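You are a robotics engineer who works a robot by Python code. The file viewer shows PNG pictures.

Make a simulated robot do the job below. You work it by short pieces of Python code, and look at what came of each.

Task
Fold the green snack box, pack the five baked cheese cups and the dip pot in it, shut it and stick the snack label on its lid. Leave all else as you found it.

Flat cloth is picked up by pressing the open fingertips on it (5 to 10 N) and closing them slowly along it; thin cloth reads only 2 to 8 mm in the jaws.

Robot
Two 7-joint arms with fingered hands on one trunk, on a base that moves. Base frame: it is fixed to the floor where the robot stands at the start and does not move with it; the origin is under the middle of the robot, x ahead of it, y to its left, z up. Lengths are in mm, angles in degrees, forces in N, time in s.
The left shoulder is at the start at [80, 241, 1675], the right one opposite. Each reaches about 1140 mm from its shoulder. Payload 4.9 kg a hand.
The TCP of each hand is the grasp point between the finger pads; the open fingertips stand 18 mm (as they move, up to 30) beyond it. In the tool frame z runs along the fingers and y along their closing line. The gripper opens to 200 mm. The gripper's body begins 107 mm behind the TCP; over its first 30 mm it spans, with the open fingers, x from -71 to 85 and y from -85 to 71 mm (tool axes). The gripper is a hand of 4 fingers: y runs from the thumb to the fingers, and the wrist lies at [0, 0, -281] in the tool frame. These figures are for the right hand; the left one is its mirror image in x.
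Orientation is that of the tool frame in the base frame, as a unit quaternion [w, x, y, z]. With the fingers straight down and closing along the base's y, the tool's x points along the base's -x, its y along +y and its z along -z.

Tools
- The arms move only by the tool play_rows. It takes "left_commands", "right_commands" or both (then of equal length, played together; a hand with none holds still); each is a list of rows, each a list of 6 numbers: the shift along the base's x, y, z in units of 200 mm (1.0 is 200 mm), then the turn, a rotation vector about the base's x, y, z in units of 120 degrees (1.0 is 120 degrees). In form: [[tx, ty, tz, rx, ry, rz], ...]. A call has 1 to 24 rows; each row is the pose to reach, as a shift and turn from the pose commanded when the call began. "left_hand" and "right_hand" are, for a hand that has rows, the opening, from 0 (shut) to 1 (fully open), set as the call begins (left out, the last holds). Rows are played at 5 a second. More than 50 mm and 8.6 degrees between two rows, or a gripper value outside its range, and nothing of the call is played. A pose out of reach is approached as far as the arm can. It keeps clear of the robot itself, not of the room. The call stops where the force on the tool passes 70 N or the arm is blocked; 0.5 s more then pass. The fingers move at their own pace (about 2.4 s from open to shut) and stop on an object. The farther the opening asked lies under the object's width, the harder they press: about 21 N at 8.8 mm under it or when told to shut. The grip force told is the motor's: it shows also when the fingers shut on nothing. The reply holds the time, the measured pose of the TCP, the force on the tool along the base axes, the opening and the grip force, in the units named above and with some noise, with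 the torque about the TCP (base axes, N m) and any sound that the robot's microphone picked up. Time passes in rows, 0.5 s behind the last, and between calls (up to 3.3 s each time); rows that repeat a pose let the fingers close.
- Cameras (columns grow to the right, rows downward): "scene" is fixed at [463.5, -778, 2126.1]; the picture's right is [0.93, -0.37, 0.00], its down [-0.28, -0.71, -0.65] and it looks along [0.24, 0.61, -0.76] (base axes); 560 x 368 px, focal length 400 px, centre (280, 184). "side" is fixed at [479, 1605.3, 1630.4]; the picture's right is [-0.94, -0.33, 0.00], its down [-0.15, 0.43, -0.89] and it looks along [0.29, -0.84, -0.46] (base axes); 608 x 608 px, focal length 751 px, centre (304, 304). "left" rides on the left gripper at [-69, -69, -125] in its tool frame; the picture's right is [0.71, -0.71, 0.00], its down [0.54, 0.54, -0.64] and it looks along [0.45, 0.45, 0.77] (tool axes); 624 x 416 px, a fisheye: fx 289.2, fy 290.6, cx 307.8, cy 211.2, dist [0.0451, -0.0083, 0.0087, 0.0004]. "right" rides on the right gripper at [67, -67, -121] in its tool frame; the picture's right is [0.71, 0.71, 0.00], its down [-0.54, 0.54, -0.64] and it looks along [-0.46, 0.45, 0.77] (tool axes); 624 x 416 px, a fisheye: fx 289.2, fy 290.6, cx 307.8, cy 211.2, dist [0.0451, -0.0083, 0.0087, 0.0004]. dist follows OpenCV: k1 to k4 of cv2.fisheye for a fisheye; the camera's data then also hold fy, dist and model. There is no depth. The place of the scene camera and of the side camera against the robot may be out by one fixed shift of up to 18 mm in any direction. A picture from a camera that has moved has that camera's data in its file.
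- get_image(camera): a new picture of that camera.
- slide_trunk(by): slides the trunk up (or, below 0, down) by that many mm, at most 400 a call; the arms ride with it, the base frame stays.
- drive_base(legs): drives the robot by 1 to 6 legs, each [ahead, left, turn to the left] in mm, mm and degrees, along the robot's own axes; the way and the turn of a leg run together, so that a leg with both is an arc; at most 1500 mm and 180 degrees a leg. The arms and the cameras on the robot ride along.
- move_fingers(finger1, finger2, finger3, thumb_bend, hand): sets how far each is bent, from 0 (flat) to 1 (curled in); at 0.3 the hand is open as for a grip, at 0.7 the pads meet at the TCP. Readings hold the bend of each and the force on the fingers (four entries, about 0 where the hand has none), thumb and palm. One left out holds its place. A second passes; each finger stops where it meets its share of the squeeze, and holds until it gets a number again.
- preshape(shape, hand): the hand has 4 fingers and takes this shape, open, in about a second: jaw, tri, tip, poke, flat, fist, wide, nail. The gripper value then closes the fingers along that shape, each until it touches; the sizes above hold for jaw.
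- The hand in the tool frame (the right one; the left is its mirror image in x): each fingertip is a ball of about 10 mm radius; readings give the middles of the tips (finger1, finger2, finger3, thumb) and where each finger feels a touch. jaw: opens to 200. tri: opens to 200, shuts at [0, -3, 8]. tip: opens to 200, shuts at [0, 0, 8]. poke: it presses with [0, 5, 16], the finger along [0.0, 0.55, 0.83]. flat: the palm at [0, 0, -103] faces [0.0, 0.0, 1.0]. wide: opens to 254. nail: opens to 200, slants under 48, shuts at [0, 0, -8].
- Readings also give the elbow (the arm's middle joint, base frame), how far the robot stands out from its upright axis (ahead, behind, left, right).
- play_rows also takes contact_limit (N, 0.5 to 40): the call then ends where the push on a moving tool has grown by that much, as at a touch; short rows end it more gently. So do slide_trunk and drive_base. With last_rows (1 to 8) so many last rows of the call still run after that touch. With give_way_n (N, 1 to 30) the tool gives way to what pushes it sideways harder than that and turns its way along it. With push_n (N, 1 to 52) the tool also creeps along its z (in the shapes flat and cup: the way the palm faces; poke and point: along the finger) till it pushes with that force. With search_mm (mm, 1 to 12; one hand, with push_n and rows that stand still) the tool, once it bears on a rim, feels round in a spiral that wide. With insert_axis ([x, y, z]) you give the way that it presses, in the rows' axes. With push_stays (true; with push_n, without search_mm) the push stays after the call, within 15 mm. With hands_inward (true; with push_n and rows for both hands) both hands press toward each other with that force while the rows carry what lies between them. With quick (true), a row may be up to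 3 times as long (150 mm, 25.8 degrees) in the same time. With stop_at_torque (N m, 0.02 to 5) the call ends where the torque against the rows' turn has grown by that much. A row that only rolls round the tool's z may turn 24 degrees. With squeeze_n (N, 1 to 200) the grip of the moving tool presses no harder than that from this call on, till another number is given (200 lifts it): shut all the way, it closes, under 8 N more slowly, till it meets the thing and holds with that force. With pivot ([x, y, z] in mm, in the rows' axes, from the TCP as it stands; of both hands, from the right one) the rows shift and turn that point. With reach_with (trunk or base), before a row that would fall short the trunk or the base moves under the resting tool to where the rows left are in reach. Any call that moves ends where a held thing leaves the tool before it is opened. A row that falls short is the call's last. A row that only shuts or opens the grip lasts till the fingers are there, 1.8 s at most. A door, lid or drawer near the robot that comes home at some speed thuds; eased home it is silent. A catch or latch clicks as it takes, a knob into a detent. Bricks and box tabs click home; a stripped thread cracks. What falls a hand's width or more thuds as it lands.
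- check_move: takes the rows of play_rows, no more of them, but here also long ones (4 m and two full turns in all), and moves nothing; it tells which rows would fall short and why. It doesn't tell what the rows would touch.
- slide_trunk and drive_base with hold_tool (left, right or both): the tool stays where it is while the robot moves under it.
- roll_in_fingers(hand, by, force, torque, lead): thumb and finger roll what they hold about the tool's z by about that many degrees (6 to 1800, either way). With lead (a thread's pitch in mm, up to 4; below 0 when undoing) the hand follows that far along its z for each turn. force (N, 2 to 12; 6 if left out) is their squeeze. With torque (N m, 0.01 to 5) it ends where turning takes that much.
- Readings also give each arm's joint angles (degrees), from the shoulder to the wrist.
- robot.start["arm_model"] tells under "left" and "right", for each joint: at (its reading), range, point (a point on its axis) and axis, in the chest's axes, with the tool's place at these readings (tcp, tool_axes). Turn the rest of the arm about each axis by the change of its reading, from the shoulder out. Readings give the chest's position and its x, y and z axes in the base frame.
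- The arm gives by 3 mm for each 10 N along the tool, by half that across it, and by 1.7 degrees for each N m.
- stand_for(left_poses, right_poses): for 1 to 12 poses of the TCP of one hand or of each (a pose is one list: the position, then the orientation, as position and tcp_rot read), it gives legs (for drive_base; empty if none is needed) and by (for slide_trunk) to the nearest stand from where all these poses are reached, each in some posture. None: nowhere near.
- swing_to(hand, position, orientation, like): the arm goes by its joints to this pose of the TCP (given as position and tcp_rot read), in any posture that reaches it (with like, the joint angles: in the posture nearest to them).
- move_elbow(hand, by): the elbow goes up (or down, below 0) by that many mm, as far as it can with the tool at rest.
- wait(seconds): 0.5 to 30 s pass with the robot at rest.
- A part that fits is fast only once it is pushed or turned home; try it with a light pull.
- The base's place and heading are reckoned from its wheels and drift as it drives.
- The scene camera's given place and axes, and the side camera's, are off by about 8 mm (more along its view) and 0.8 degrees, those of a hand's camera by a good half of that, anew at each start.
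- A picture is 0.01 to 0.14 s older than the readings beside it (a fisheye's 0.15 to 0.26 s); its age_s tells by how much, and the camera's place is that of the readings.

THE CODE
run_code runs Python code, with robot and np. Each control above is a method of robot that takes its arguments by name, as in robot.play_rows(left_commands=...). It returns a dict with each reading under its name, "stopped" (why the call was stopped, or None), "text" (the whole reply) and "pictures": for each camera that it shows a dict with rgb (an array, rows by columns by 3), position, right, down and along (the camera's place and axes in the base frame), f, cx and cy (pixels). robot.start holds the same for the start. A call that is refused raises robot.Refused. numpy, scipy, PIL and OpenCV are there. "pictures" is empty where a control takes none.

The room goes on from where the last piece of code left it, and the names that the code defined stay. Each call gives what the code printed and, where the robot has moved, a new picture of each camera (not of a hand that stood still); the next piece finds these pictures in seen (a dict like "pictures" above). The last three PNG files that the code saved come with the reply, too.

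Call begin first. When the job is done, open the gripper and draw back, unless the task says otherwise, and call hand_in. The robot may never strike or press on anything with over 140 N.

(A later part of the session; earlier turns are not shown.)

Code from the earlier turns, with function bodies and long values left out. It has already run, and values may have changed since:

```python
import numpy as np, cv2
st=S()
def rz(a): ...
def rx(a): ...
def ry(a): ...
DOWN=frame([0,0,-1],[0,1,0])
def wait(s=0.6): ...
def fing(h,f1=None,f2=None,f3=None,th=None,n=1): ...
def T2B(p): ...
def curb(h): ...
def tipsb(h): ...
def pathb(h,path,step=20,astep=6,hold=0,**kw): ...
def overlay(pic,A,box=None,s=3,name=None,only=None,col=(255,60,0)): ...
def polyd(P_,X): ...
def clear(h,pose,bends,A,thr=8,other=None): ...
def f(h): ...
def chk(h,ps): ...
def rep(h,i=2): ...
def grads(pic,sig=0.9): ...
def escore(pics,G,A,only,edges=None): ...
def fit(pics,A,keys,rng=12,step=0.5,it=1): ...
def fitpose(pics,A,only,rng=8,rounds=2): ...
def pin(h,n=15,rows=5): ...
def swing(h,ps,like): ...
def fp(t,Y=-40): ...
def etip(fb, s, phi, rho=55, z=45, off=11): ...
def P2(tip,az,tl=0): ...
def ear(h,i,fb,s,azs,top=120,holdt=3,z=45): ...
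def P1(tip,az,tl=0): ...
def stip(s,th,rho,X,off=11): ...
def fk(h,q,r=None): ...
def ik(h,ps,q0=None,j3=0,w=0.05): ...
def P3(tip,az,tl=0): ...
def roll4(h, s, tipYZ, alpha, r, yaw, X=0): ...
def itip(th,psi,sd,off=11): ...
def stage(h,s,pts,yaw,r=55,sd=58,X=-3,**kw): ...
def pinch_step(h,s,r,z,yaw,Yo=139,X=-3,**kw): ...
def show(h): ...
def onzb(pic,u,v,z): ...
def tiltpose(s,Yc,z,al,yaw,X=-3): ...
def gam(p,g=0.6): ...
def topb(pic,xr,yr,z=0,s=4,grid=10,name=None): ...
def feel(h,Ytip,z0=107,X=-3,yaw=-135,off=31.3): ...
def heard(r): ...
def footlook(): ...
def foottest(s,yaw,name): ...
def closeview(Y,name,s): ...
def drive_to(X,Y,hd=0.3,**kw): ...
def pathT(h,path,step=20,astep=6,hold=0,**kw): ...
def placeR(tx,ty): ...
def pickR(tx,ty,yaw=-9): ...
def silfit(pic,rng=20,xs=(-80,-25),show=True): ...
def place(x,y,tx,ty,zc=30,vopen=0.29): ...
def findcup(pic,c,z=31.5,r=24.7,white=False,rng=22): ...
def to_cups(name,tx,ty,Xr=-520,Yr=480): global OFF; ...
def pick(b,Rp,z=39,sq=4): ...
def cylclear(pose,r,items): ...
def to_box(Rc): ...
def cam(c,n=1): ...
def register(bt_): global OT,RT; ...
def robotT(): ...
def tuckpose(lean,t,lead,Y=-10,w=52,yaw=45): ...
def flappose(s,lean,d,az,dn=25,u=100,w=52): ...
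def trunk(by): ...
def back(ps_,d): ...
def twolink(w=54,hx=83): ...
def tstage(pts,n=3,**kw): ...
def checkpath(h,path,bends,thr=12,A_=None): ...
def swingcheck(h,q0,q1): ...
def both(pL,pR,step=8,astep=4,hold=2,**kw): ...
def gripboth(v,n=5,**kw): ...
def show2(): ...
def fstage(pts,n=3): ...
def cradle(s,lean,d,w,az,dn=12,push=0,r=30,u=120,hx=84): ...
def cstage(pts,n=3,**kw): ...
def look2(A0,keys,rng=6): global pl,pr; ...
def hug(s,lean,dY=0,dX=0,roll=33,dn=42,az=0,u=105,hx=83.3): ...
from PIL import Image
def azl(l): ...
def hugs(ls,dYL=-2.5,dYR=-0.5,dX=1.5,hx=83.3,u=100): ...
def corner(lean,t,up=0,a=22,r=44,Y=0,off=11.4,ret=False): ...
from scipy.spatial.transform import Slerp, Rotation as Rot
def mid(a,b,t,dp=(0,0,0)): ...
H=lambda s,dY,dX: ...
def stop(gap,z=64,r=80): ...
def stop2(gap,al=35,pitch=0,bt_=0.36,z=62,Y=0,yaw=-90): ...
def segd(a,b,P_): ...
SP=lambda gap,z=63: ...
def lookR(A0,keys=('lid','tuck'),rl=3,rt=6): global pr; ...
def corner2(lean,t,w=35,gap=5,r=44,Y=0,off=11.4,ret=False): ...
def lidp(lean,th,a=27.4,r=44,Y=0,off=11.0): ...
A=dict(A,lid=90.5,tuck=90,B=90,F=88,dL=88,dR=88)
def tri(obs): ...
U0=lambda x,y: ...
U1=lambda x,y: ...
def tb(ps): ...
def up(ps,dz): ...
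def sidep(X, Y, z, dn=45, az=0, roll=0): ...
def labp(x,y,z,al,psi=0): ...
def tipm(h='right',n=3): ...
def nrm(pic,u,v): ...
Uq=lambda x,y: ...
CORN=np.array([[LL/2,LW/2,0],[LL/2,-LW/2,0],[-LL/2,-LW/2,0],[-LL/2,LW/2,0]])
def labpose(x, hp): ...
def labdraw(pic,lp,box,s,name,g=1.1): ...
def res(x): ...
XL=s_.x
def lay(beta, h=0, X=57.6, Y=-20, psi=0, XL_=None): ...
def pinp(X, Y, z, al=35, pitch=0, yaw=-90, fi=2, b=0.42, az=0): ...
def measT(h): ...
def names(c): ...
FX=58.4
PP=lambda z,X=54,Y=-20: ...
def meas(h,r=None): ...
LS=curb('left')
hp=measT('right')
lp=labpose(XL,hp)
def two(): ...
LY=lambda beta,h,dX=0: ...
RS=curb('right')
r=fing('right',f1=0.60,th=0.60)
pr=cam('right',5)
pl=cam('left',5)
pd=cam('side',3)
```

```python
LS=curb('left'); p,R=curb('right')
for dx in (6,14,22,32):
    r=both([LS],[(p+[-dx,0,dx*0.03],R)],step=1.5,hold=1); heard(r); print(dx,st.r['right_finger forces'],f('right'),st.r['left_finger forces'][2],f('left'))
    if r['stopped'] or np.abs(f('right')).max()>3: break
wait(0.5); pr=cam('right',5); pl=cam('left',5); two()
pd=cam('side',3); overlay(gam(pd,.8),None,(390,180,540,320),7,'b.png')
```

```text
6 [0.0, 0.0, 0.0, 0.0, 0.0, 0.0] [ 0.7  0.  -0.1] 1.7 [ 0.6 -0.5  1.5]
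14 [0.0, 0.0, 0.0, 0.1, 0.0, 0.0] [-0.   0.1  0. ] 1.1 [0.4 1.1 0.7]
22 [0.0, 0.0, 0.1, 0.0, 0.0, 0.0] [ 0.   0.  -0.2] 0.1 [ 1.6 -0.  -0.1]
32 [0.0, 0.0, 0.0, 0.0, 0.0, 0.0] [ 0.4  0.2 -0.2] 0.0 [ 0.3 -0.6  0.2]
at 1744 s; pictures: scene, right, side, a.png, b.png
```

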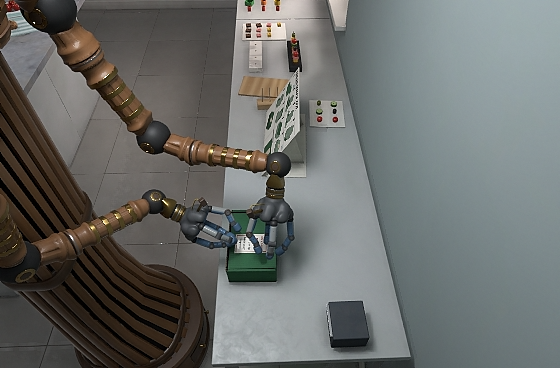

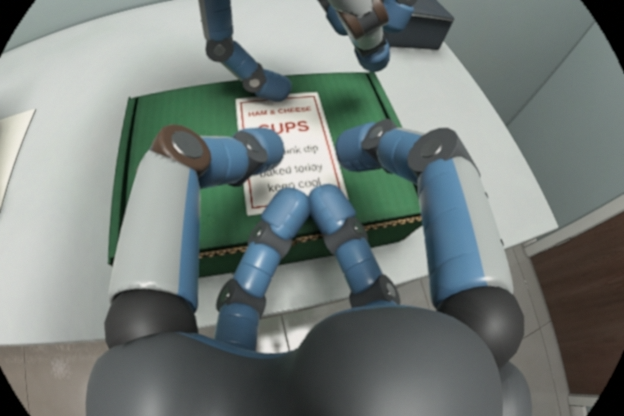

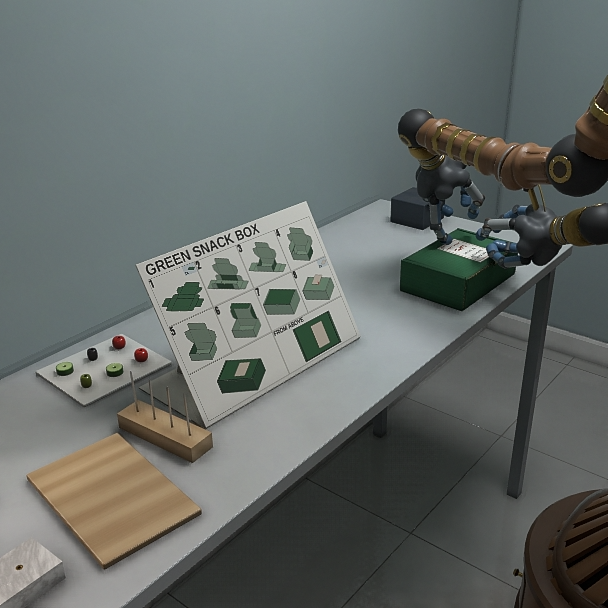

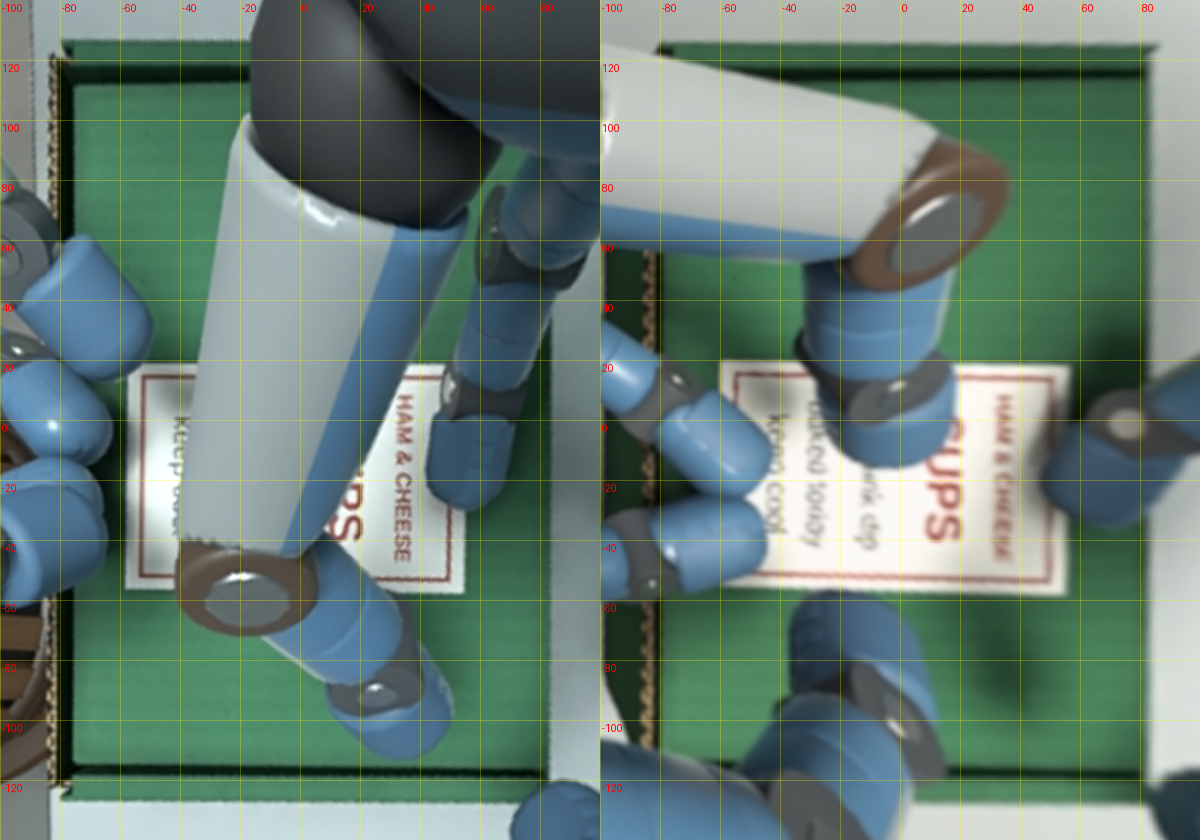

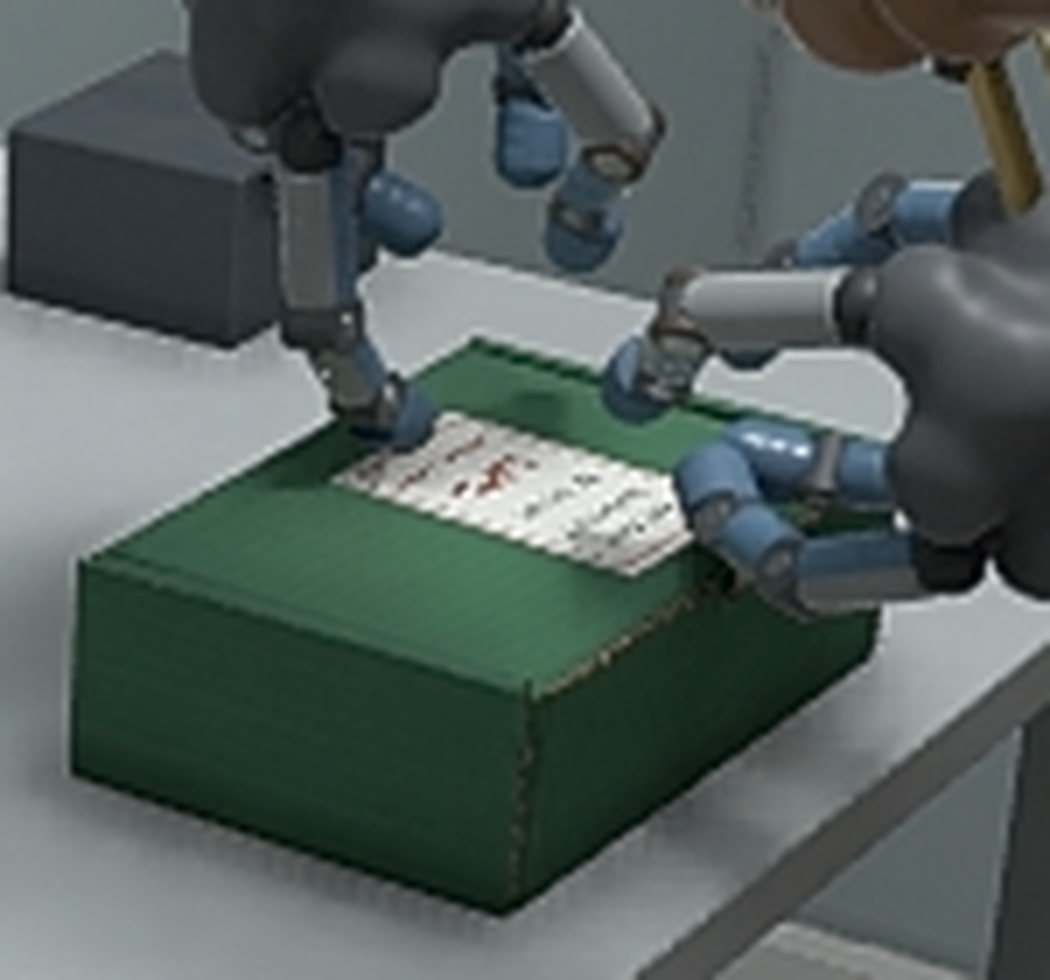

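```python
p,R=curb('right')
pathR=[(p+[-15,0,30],R),(p+[-25,-90,70],R),(p+[-10,-200,80],R)]
checkpath('right',pathR,[.6,.69,.69,.6],8); print(ik('right',pathR[-1],q0=st.r['right_joint angles'],w=.1))
r=pathb('left',[PP(103,52)],step=3,hold=0); heard(r)
r=pathb('right',pathR,step=12,hold=2); heard(r); print(st.r['right_joint angles'])
def dab(X,Y,F=9,hold=1.5,al=35,pitch=0):
    Pz=lambda z: pinp(X,Y,z,al,pitch,-90,2)
    r=pathb('left',[Pz(100)],step=12,hold=0); heard(r)
    z=90.5; r=pathb('left',[Pz(93),Pz(z)],step=2.5,hold=2); heard(r)
    for _ in range(6):
        Fn=st.r['left_finger forces'][2]
        if Fn>F-1.5: break
        z-=float(np.clip((F-Fn)/3.5,0.6,2.0)); r=pathb('left',[Pz(z)],step=1.5,hold=2); heard(r)
    wait(hold); heard(st.r); print((X,Y),round(z,1),np.round(tipsb('left')[2],1),f('left'),st.r['left_finger forces'])
    r=pathb('left',[Pz(100)],step=3,hold=0); heard(r)
print(clear('left',pinp(-2,-19,89.5,35,0,-90,2),[.62,.62,.42,.62],A,12), ik('left',pinp(-45,-19,89.5,35,0,-90,2),q0=st.r['left_joint angles'],w=.1))
dab(-2,-19,10,2.5)
pd=cam('side',3); overlay(gam(pd,.8),None,(390,180,540,320),7,'b.png')
```

```text
(array([-14.1, -34.9,  -7.7, 117.1, 117.5,  38.5,  17.5]), 0.0506412386822408, array([-588.5, -342.7,  411.6]))
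[-11.1, -35.6, -9.4, 117.7, 117.2, 37.1, 16.1]
f3.2-lid:0 (array([-14.7,   0.9,  -3.6,  97.1,  33.1, -86.5,  19.5]), 0.004788529541821506, array([-314.9,  166.7,  354.8]))
(-2, -19) 83.5 [ -1.2 -20.4  88.7] [-1.2 -1.   7.9] [0.0, 0.1, 6.8, 0.1, 0.0, 0.1]
at 1763 s; pictures: scene, right, left, side, b.png
```

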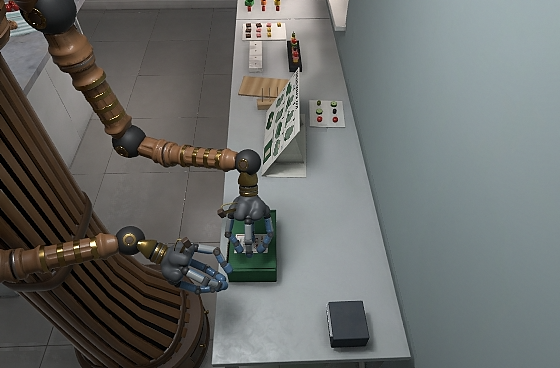

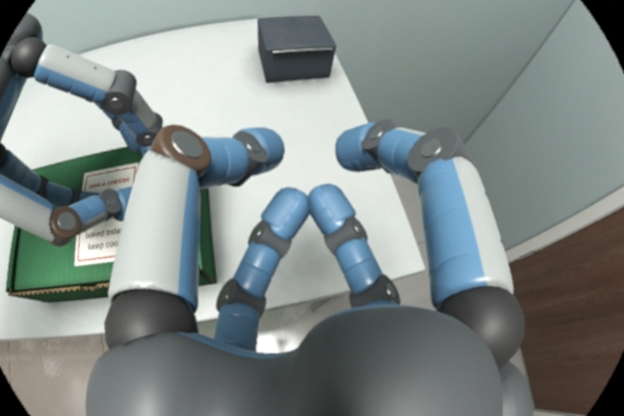

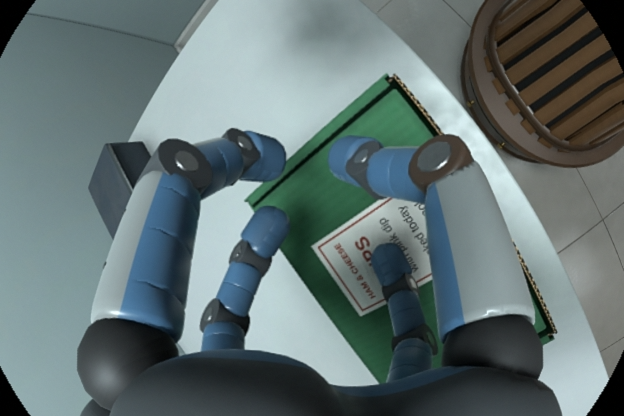

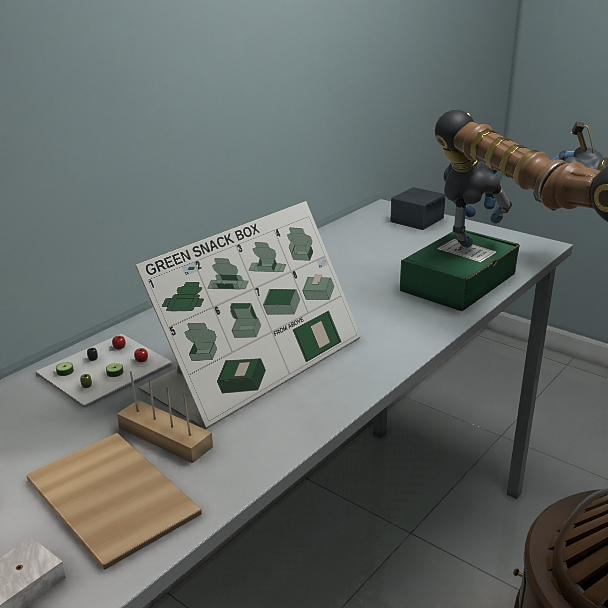

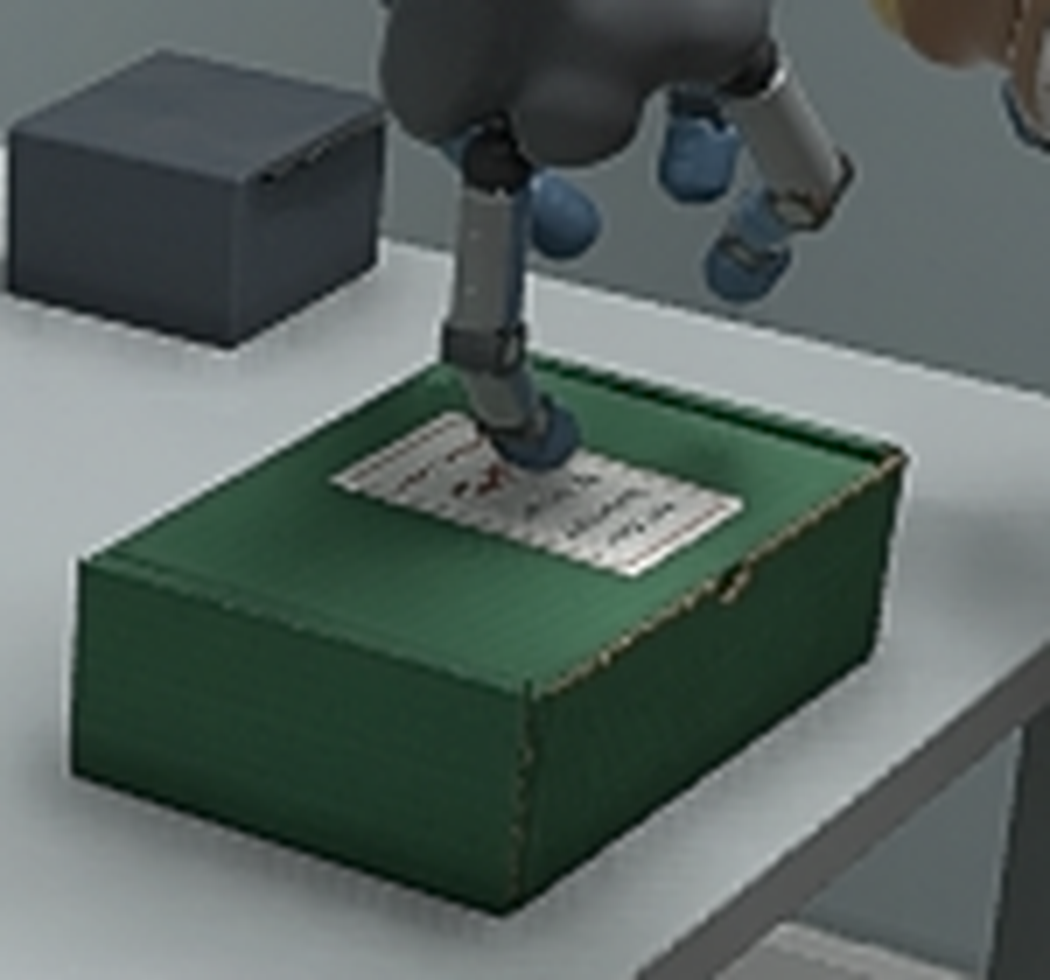

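```python
def dab(X,Y,F=10,hold=1.2,al=33,pitch=0):
    Pz=lambda z: pinp(X,Y,z,al,pitch,-90,2)
    r=pathb('left',[Pz(99)],step=12,hold=0); heard(r)
    z=85; r=pathb('left',[Pz(92),Pz(z)],step=2.0,hold=2); heard(r)
    for _ in range(4):
        Fn=f('left')[2]
        if Fn>F-1.2: break
        z-=float(np.clip((F-Fn)/2.5,0.8,2.5)); r=pathb('left',[Pz(z)],step=1.5,hold=2); heard(r)
    wait(hold); heard(st.r); print((X,Y),round(z,1),np.round(tipsb('left')[2],1),f('left'),st.r['left_finger forces'][2])
    r=pathb('left',[Pz(99)],step=3,hold=0); heard(r)
for X,Y in ((41,-19),(41,7),(41,-45),(-2,-45),(-2,7),(-45,7),(-45,-19),(-45,-45),(-22,-19),(19,-19)): dab(X,Y)
dab(-2,-19,13,3)
pd=cam('side',3); overlay(gam(pd,.8),None,(390,180,540,320),7,'b.png')
```

```text
(41, -19) 83.2 [ 41.8 -21.3  90.2] [-2.7  1.1  7.4] 8.0
(41, 7) 84.2 [41.2  7.7 91. ] [-1.6  0.6  8.8] 9.5
(41, -45) 84.0 [ 42.1 -45.3  89.5] [-2.3  1.1  8.5] 9.4
(-2, -45) 83.0 [  0.1 -45.6  89.6] [-0.6  0.5  7.6] 8.1
(-2, 7) 82.7 [-1.7  7.7 88.8] [-1.9  0.5  9. ] 7.9
(-45, 7) 81.9 [-43.4   6.6  87.7] [-1.4  1.3  8.1] 8.8
(-45, -19) 81.5 [-43.5 -19.6  87.9] [-2.4  0.9  8.6] 8.3
(-45, -45) 82.3 [-44.1 -44.3  87.2] [-1.6  1.2  8.2] 9.1
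(-22, -19) 81.0 [-20.2 -21.   87.5] [-1.8  2.2  8.3] 8.0
(19, -19) 83.4 [ 20.  -17.4  89.3] [-0.5  1.6  8.5] 8.9
(-2, -19) 79.4 [  0.2 -22.7  89.8] [-1.1  2.1 10.6] 10.2
at 1861 s; pictures: scene, left, side, b.png
```

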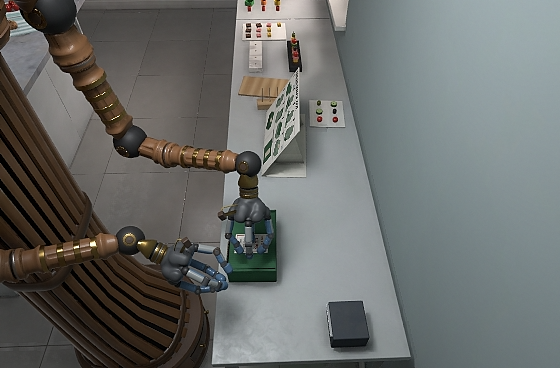

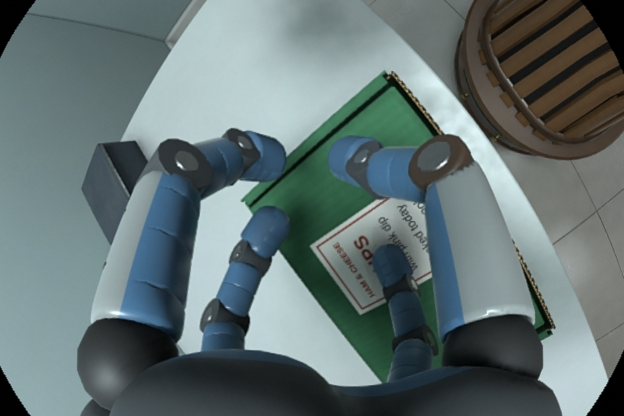

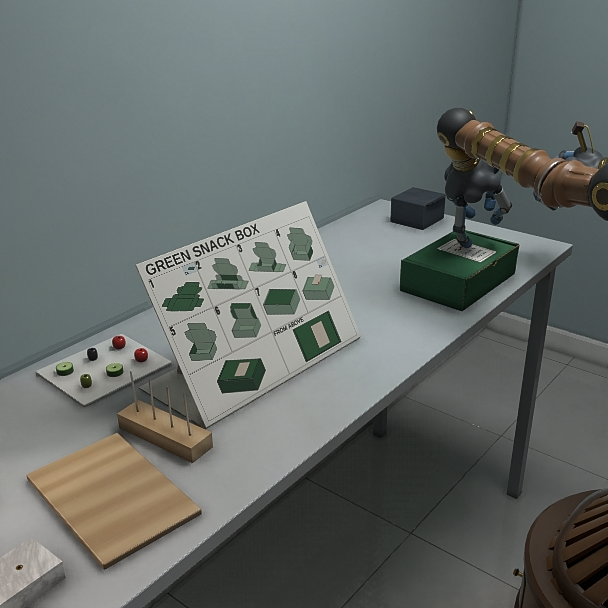

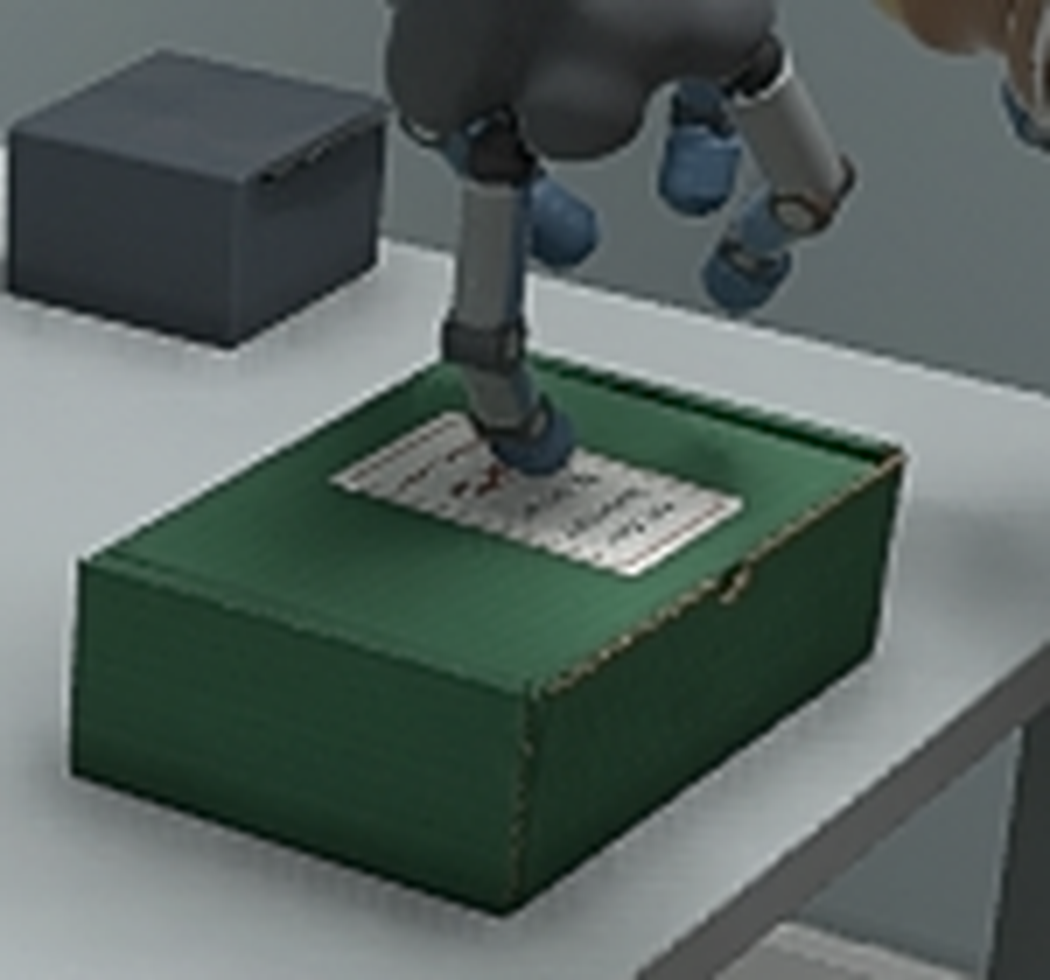

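```python
Pz=lambda X,Y,z: pinp(X,Y,z,33,0,-90,2)
VW=Pz(75,110,135)
def shot(name):
    global pl
    wait(0.7); pl=cam('left',8); topb(gam(pl,.9),(-100,100),(-140,140),z=79.2,s=3,grid=20,name=name); return Image.open(name).copy()
r=pathb('left',[Pz(0,-15,120),VW],step=14,hold=3); heard(r); i1=shot('a.png')
r=pathb('left',[Pz(-10,-19,120),Pz(-10,-19,95)],step=14,hold=0); heard(r)
r=pathb('left',[Pz(-10,-19,85)],step=2,hold=2); heard(r); print(f('left'))
for X in (-6,-2,2,6):
    r=pathb('left',[Pz(X,-19,85.2)],step=1.5,hold=0); heard(r); print(X,np.round(tipsb('left')[2],1),f('left'))
r=pathb('left',[Pz(5,-19,99)],step=3,hold=0); heard(r)
r=pathb('left',[Pz(5,-15,120),VW],step=14,hold=3); heard(r); i2=shot('a.png')
im=Image.new('RGB',(i1.width*2,i1.height)); im.paste(i1,(0,0)); im.paste(i2,(i1.width,0)); im.save('a.png')
```

```text
[-1.3  1.   6.3]
-6 [ -5.9 -18.9  89.3] [-3.1  0.1  7.4]
-2 [ -3.  -19.1  89.4] [-0.6 -1.8  7.6]
2 [  2.1 -19.1  88.6] [2.  0.4 7.7]
6 [  8.5 -20.   90.4] [-2.9 -0.2  6.6]
at 1880 s; pictures: scene, left, side, a.png
```

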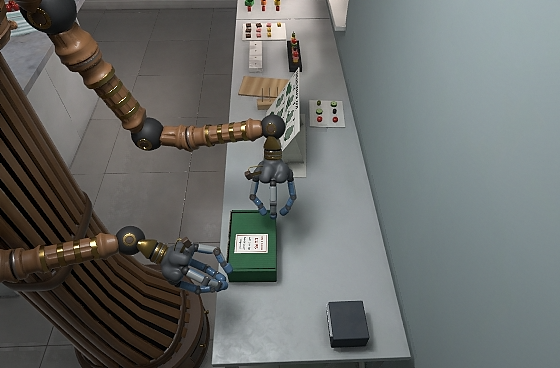

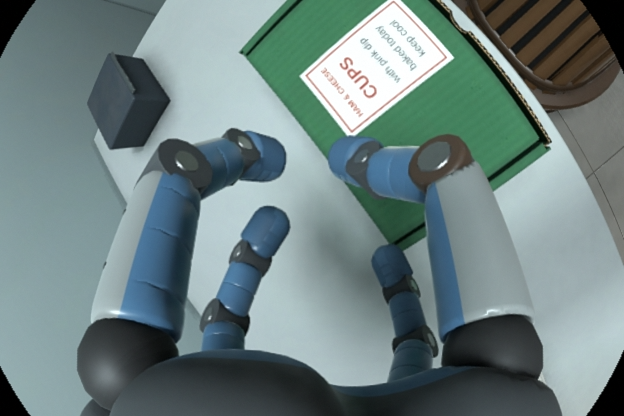

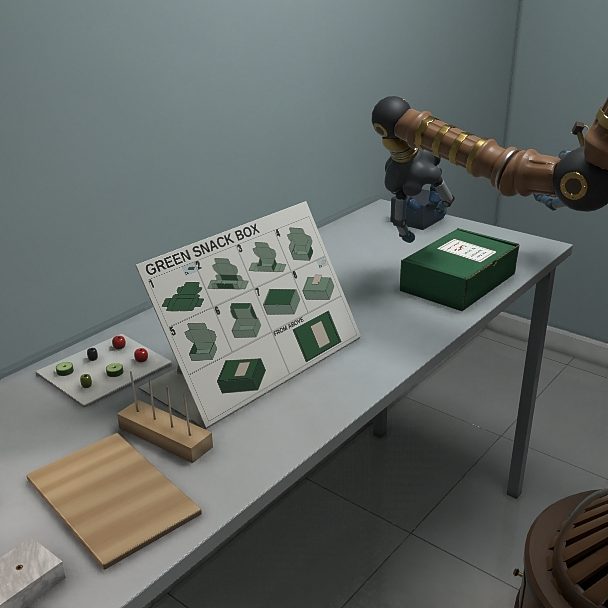

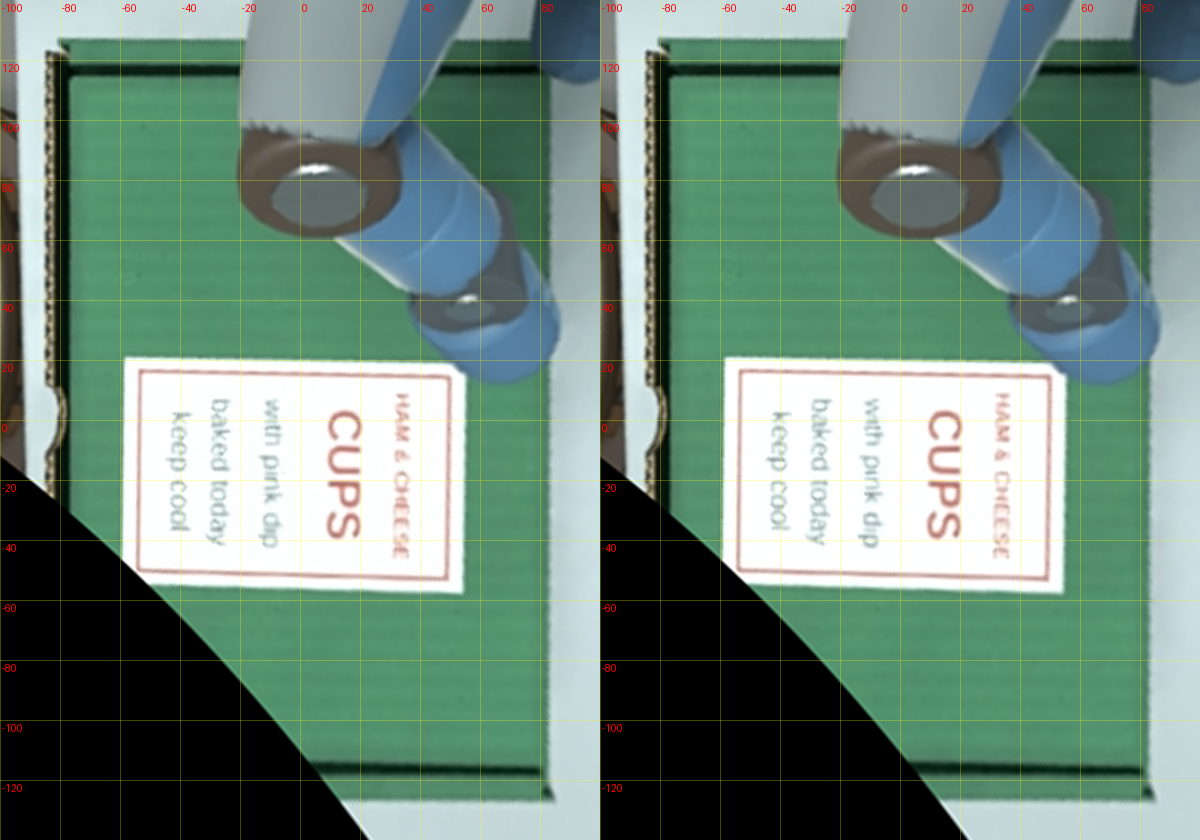

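```python
pl_=(np.array([-90,190,260.]),ry(-35)*rx(-15)*rz(-110)*DOWN)
p,R=curb('right'); pr_=(p+[0,-60,70],R)
print(chk('left',pl_),chk('right',pr_),ik('left',pl_,q0=st.r['left_joint angles'],w=.1),ik('right',pr_,q0=st.r['right_joint angles'],w=.1))
c0=curb('left'); pathL=[mid(c0,pl_,0.35,(0,-10,15)),pl_]; checkpath('left',pathL,[.42]*4,30)
r=pathb('left',pathL,step=18,astep=5,hold=1); heard(r)
r=pathb('right',[pr_],step=15,hold=1); heard(r)
print(clear('left',pl_,[.3]*4,A,60),'|',clear('right',pr_,[.3]*4,A,60))
r=gripboth(1.0,10,squeeze_n=200); heard(r); show2(); print(st.r['left_grip_width'],st.r['right_grip_width'])
wait(30); heard(st.r)
ps=cam('scene',5); pd=cam('side',5)
s0=robot.start['pictures']
im=Image.new('RGB',(1216,608)); im.paste(Image.fromarray(s0['side']['rgb']),(0,0)); im.paste(Image.fromarray(pd['rgb']),(608,0)); im.save('a.png')
im=Image.new('RGB',(1120,1104)); im.paste(Image.fromarray(s0['scene']['rgb']).crop((180,0,366,368)).resize((558,1104),Image.LANCZOS),(0,0)); im.paste(Image.fromarray(ps['rgb']).crop((180,0,366,368)).resize((558,1104),Image.LANCZOS),(560,0)); im.save('b.png')
overlay(gam(pd,.8),None,(380,180,540,320),7,'c.png')
```

```text
every row is in reach every row is in reach (array([  5.6, -26.2,   1.9, 135.9,  20.4, -77.3, -30.7]), 0.010276843726749826, array([-520.6,  172.5,  381.6])) (array([-15.2, -39.2,   0.5, 129. , 134.1,  38.1,   2. ]), 0.06953846595603105, array([-612.3, -359.6,  428.8]))
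 | 
  left [-83.4 188.3 252.5] F [ 0.1 -0.  -0. ] ff [0.1, 0.1, 0.1, 0.1, 0.1, 0.1]
  right [ -72.3 -280.   263.8] F [-0.1 -0.  -0. ] ff [0.1, 0.0, 0.0, 0.0, 0.1, 0.0]
197.7 199.8
at 1920 s; pictures: scene, right, left, side, a.png, b.png, c.png
```

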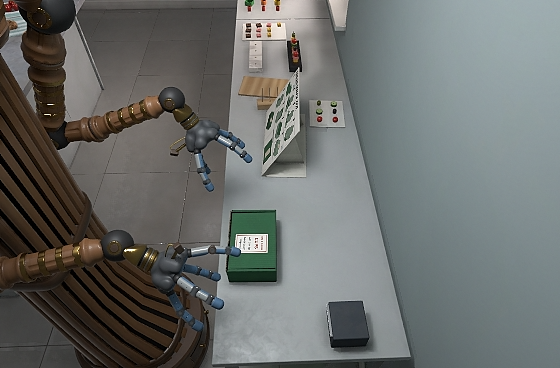

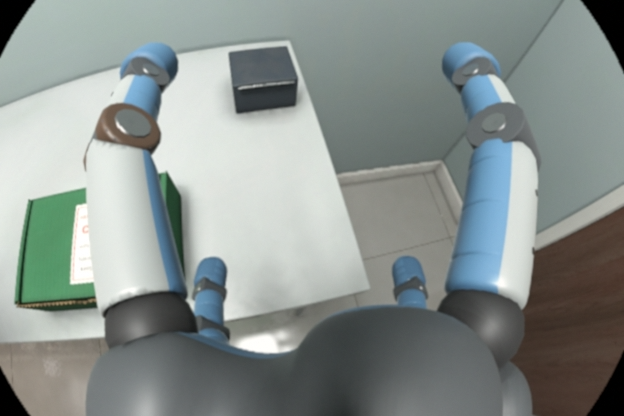

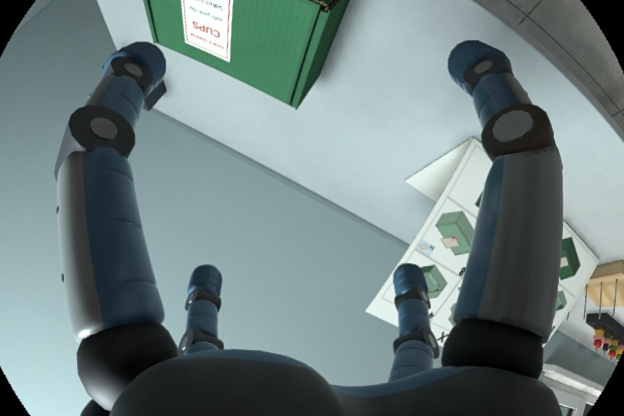

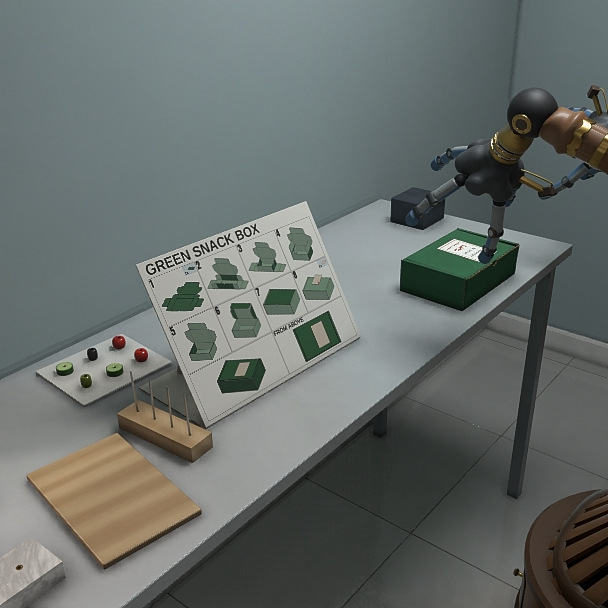

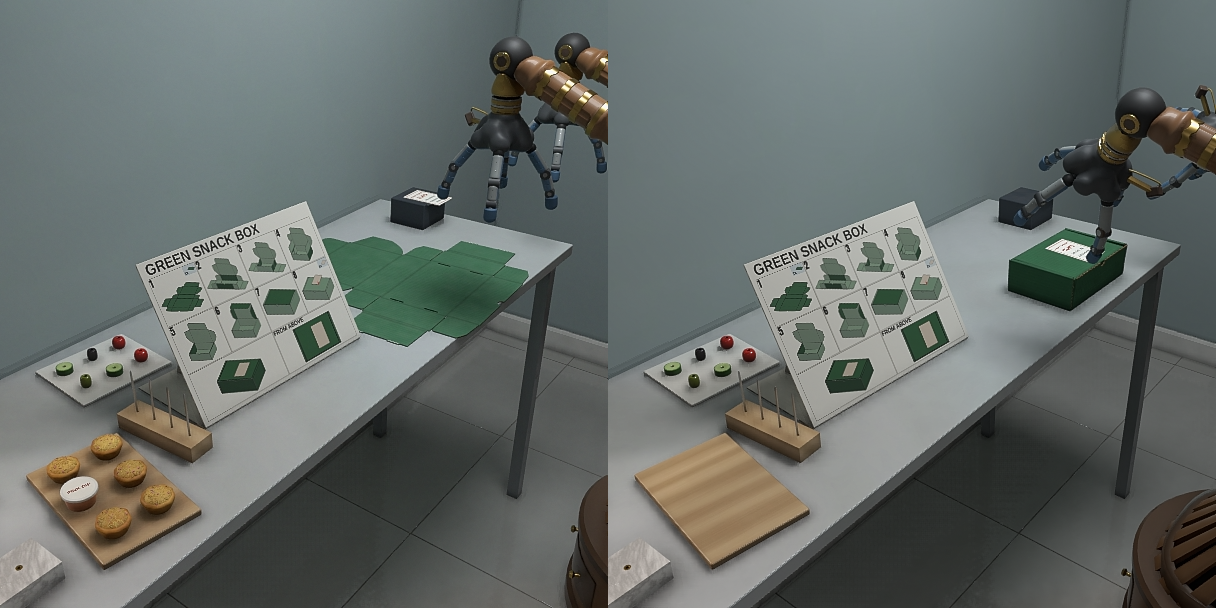

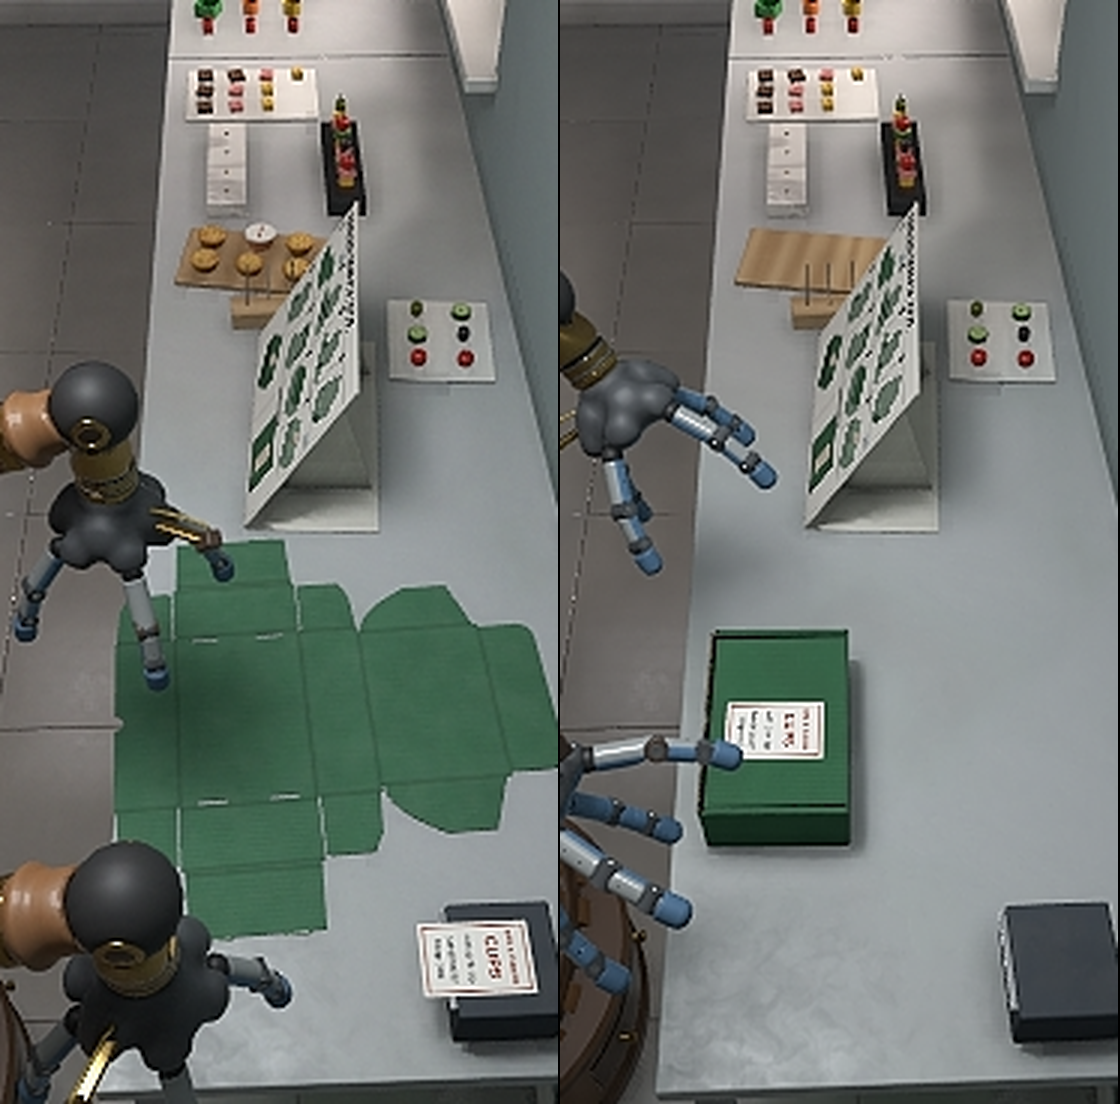

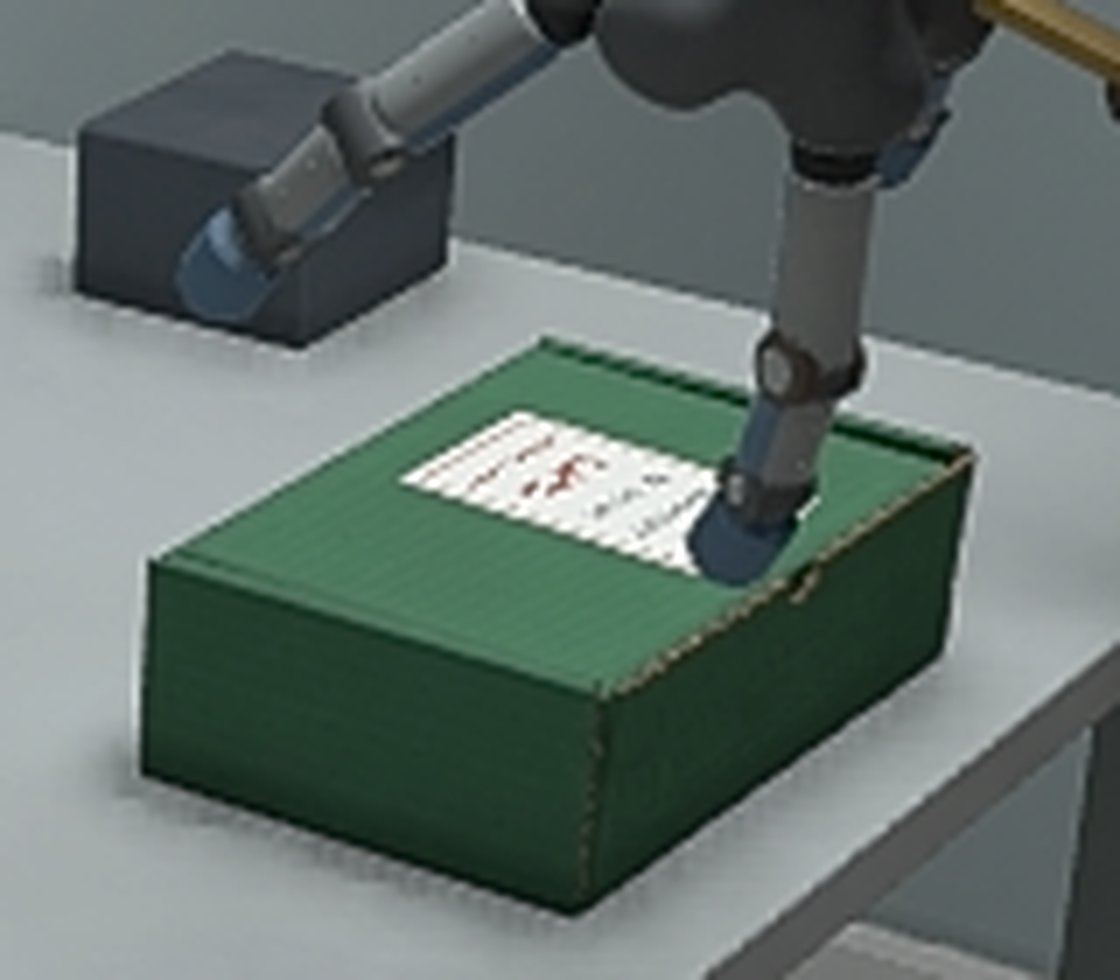

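```python
trunk(110); show2()
pd=cam('side',5); overlay(gam(pd,.8),None,(380,180,540,320),7,'c.png')
```

```text
trunk None [-790.0, 50.0]
  left [-83.4 188.2 363.5] F [-0.5 -0.3  0.2] ff [0.1, 0.0, 0.0, 0.1, 0.0, 0.0]
  right [ -72.8 -281.5  374.1] F [-0.3 -0.1 -0.1] ff [0.0, 0.0, 0.0, 0.0, 0.0, 0.0]
at 1923 s; pictures: scene, right, left, side, c.png
```

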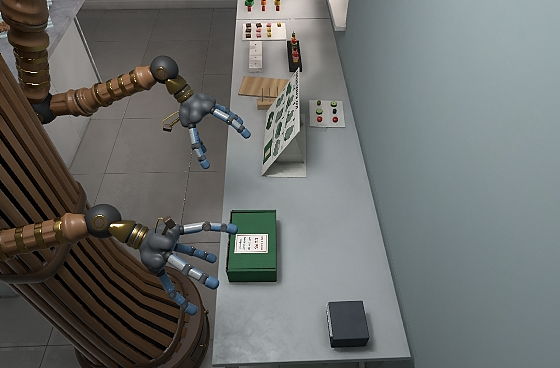

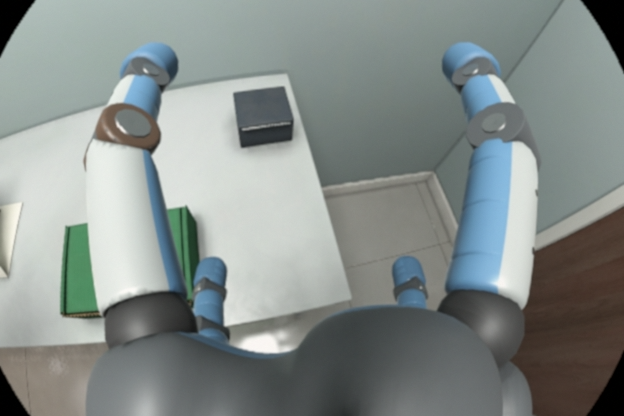

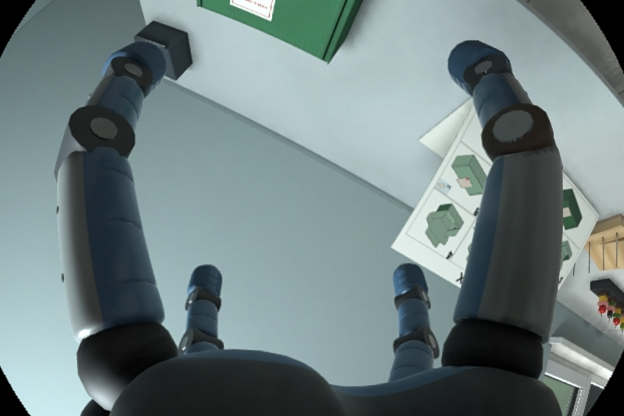

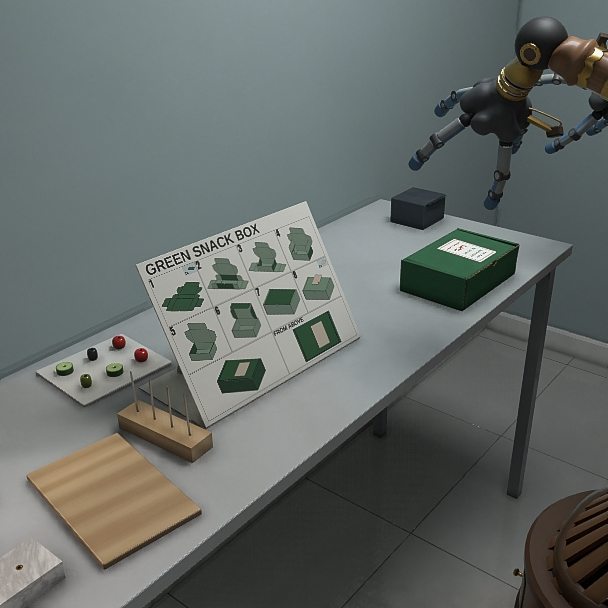

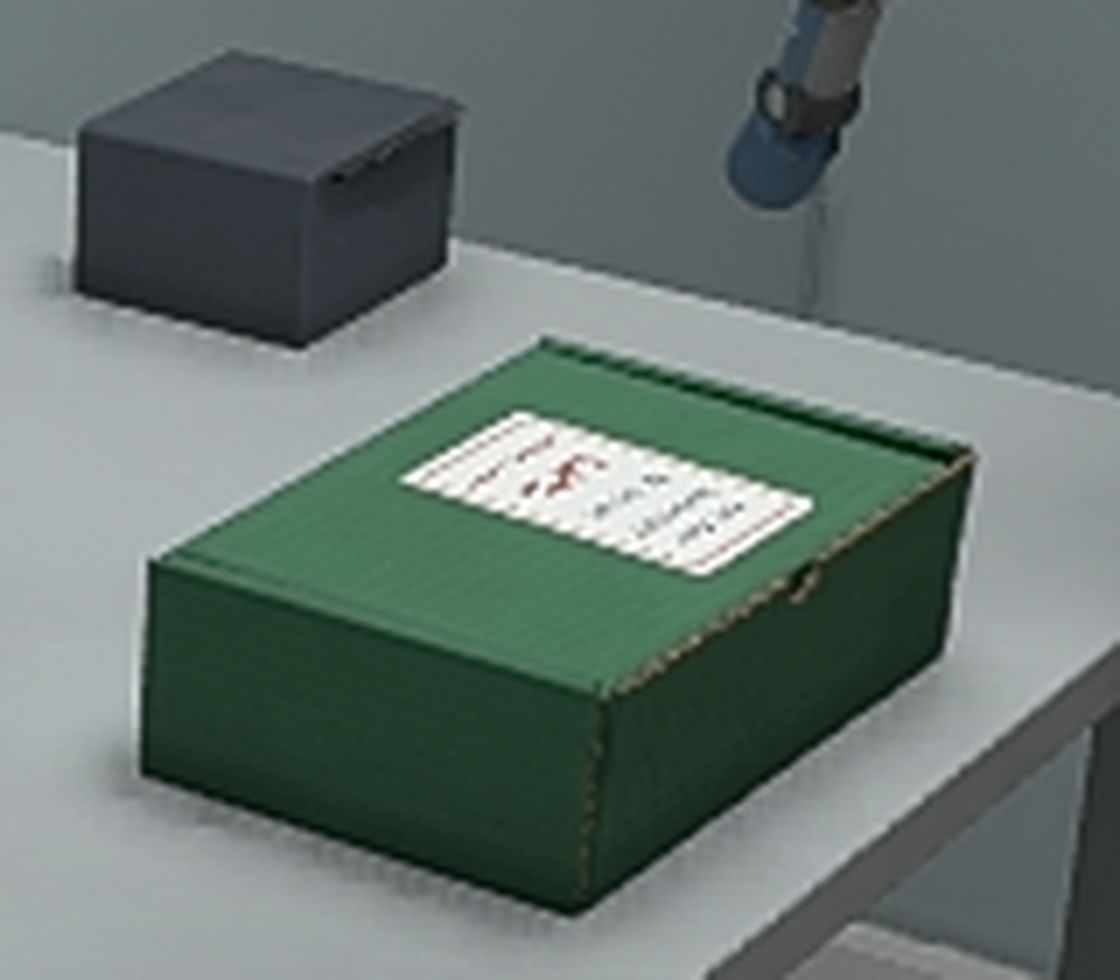

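Request:
hand_in()

```text
Handed in.
```

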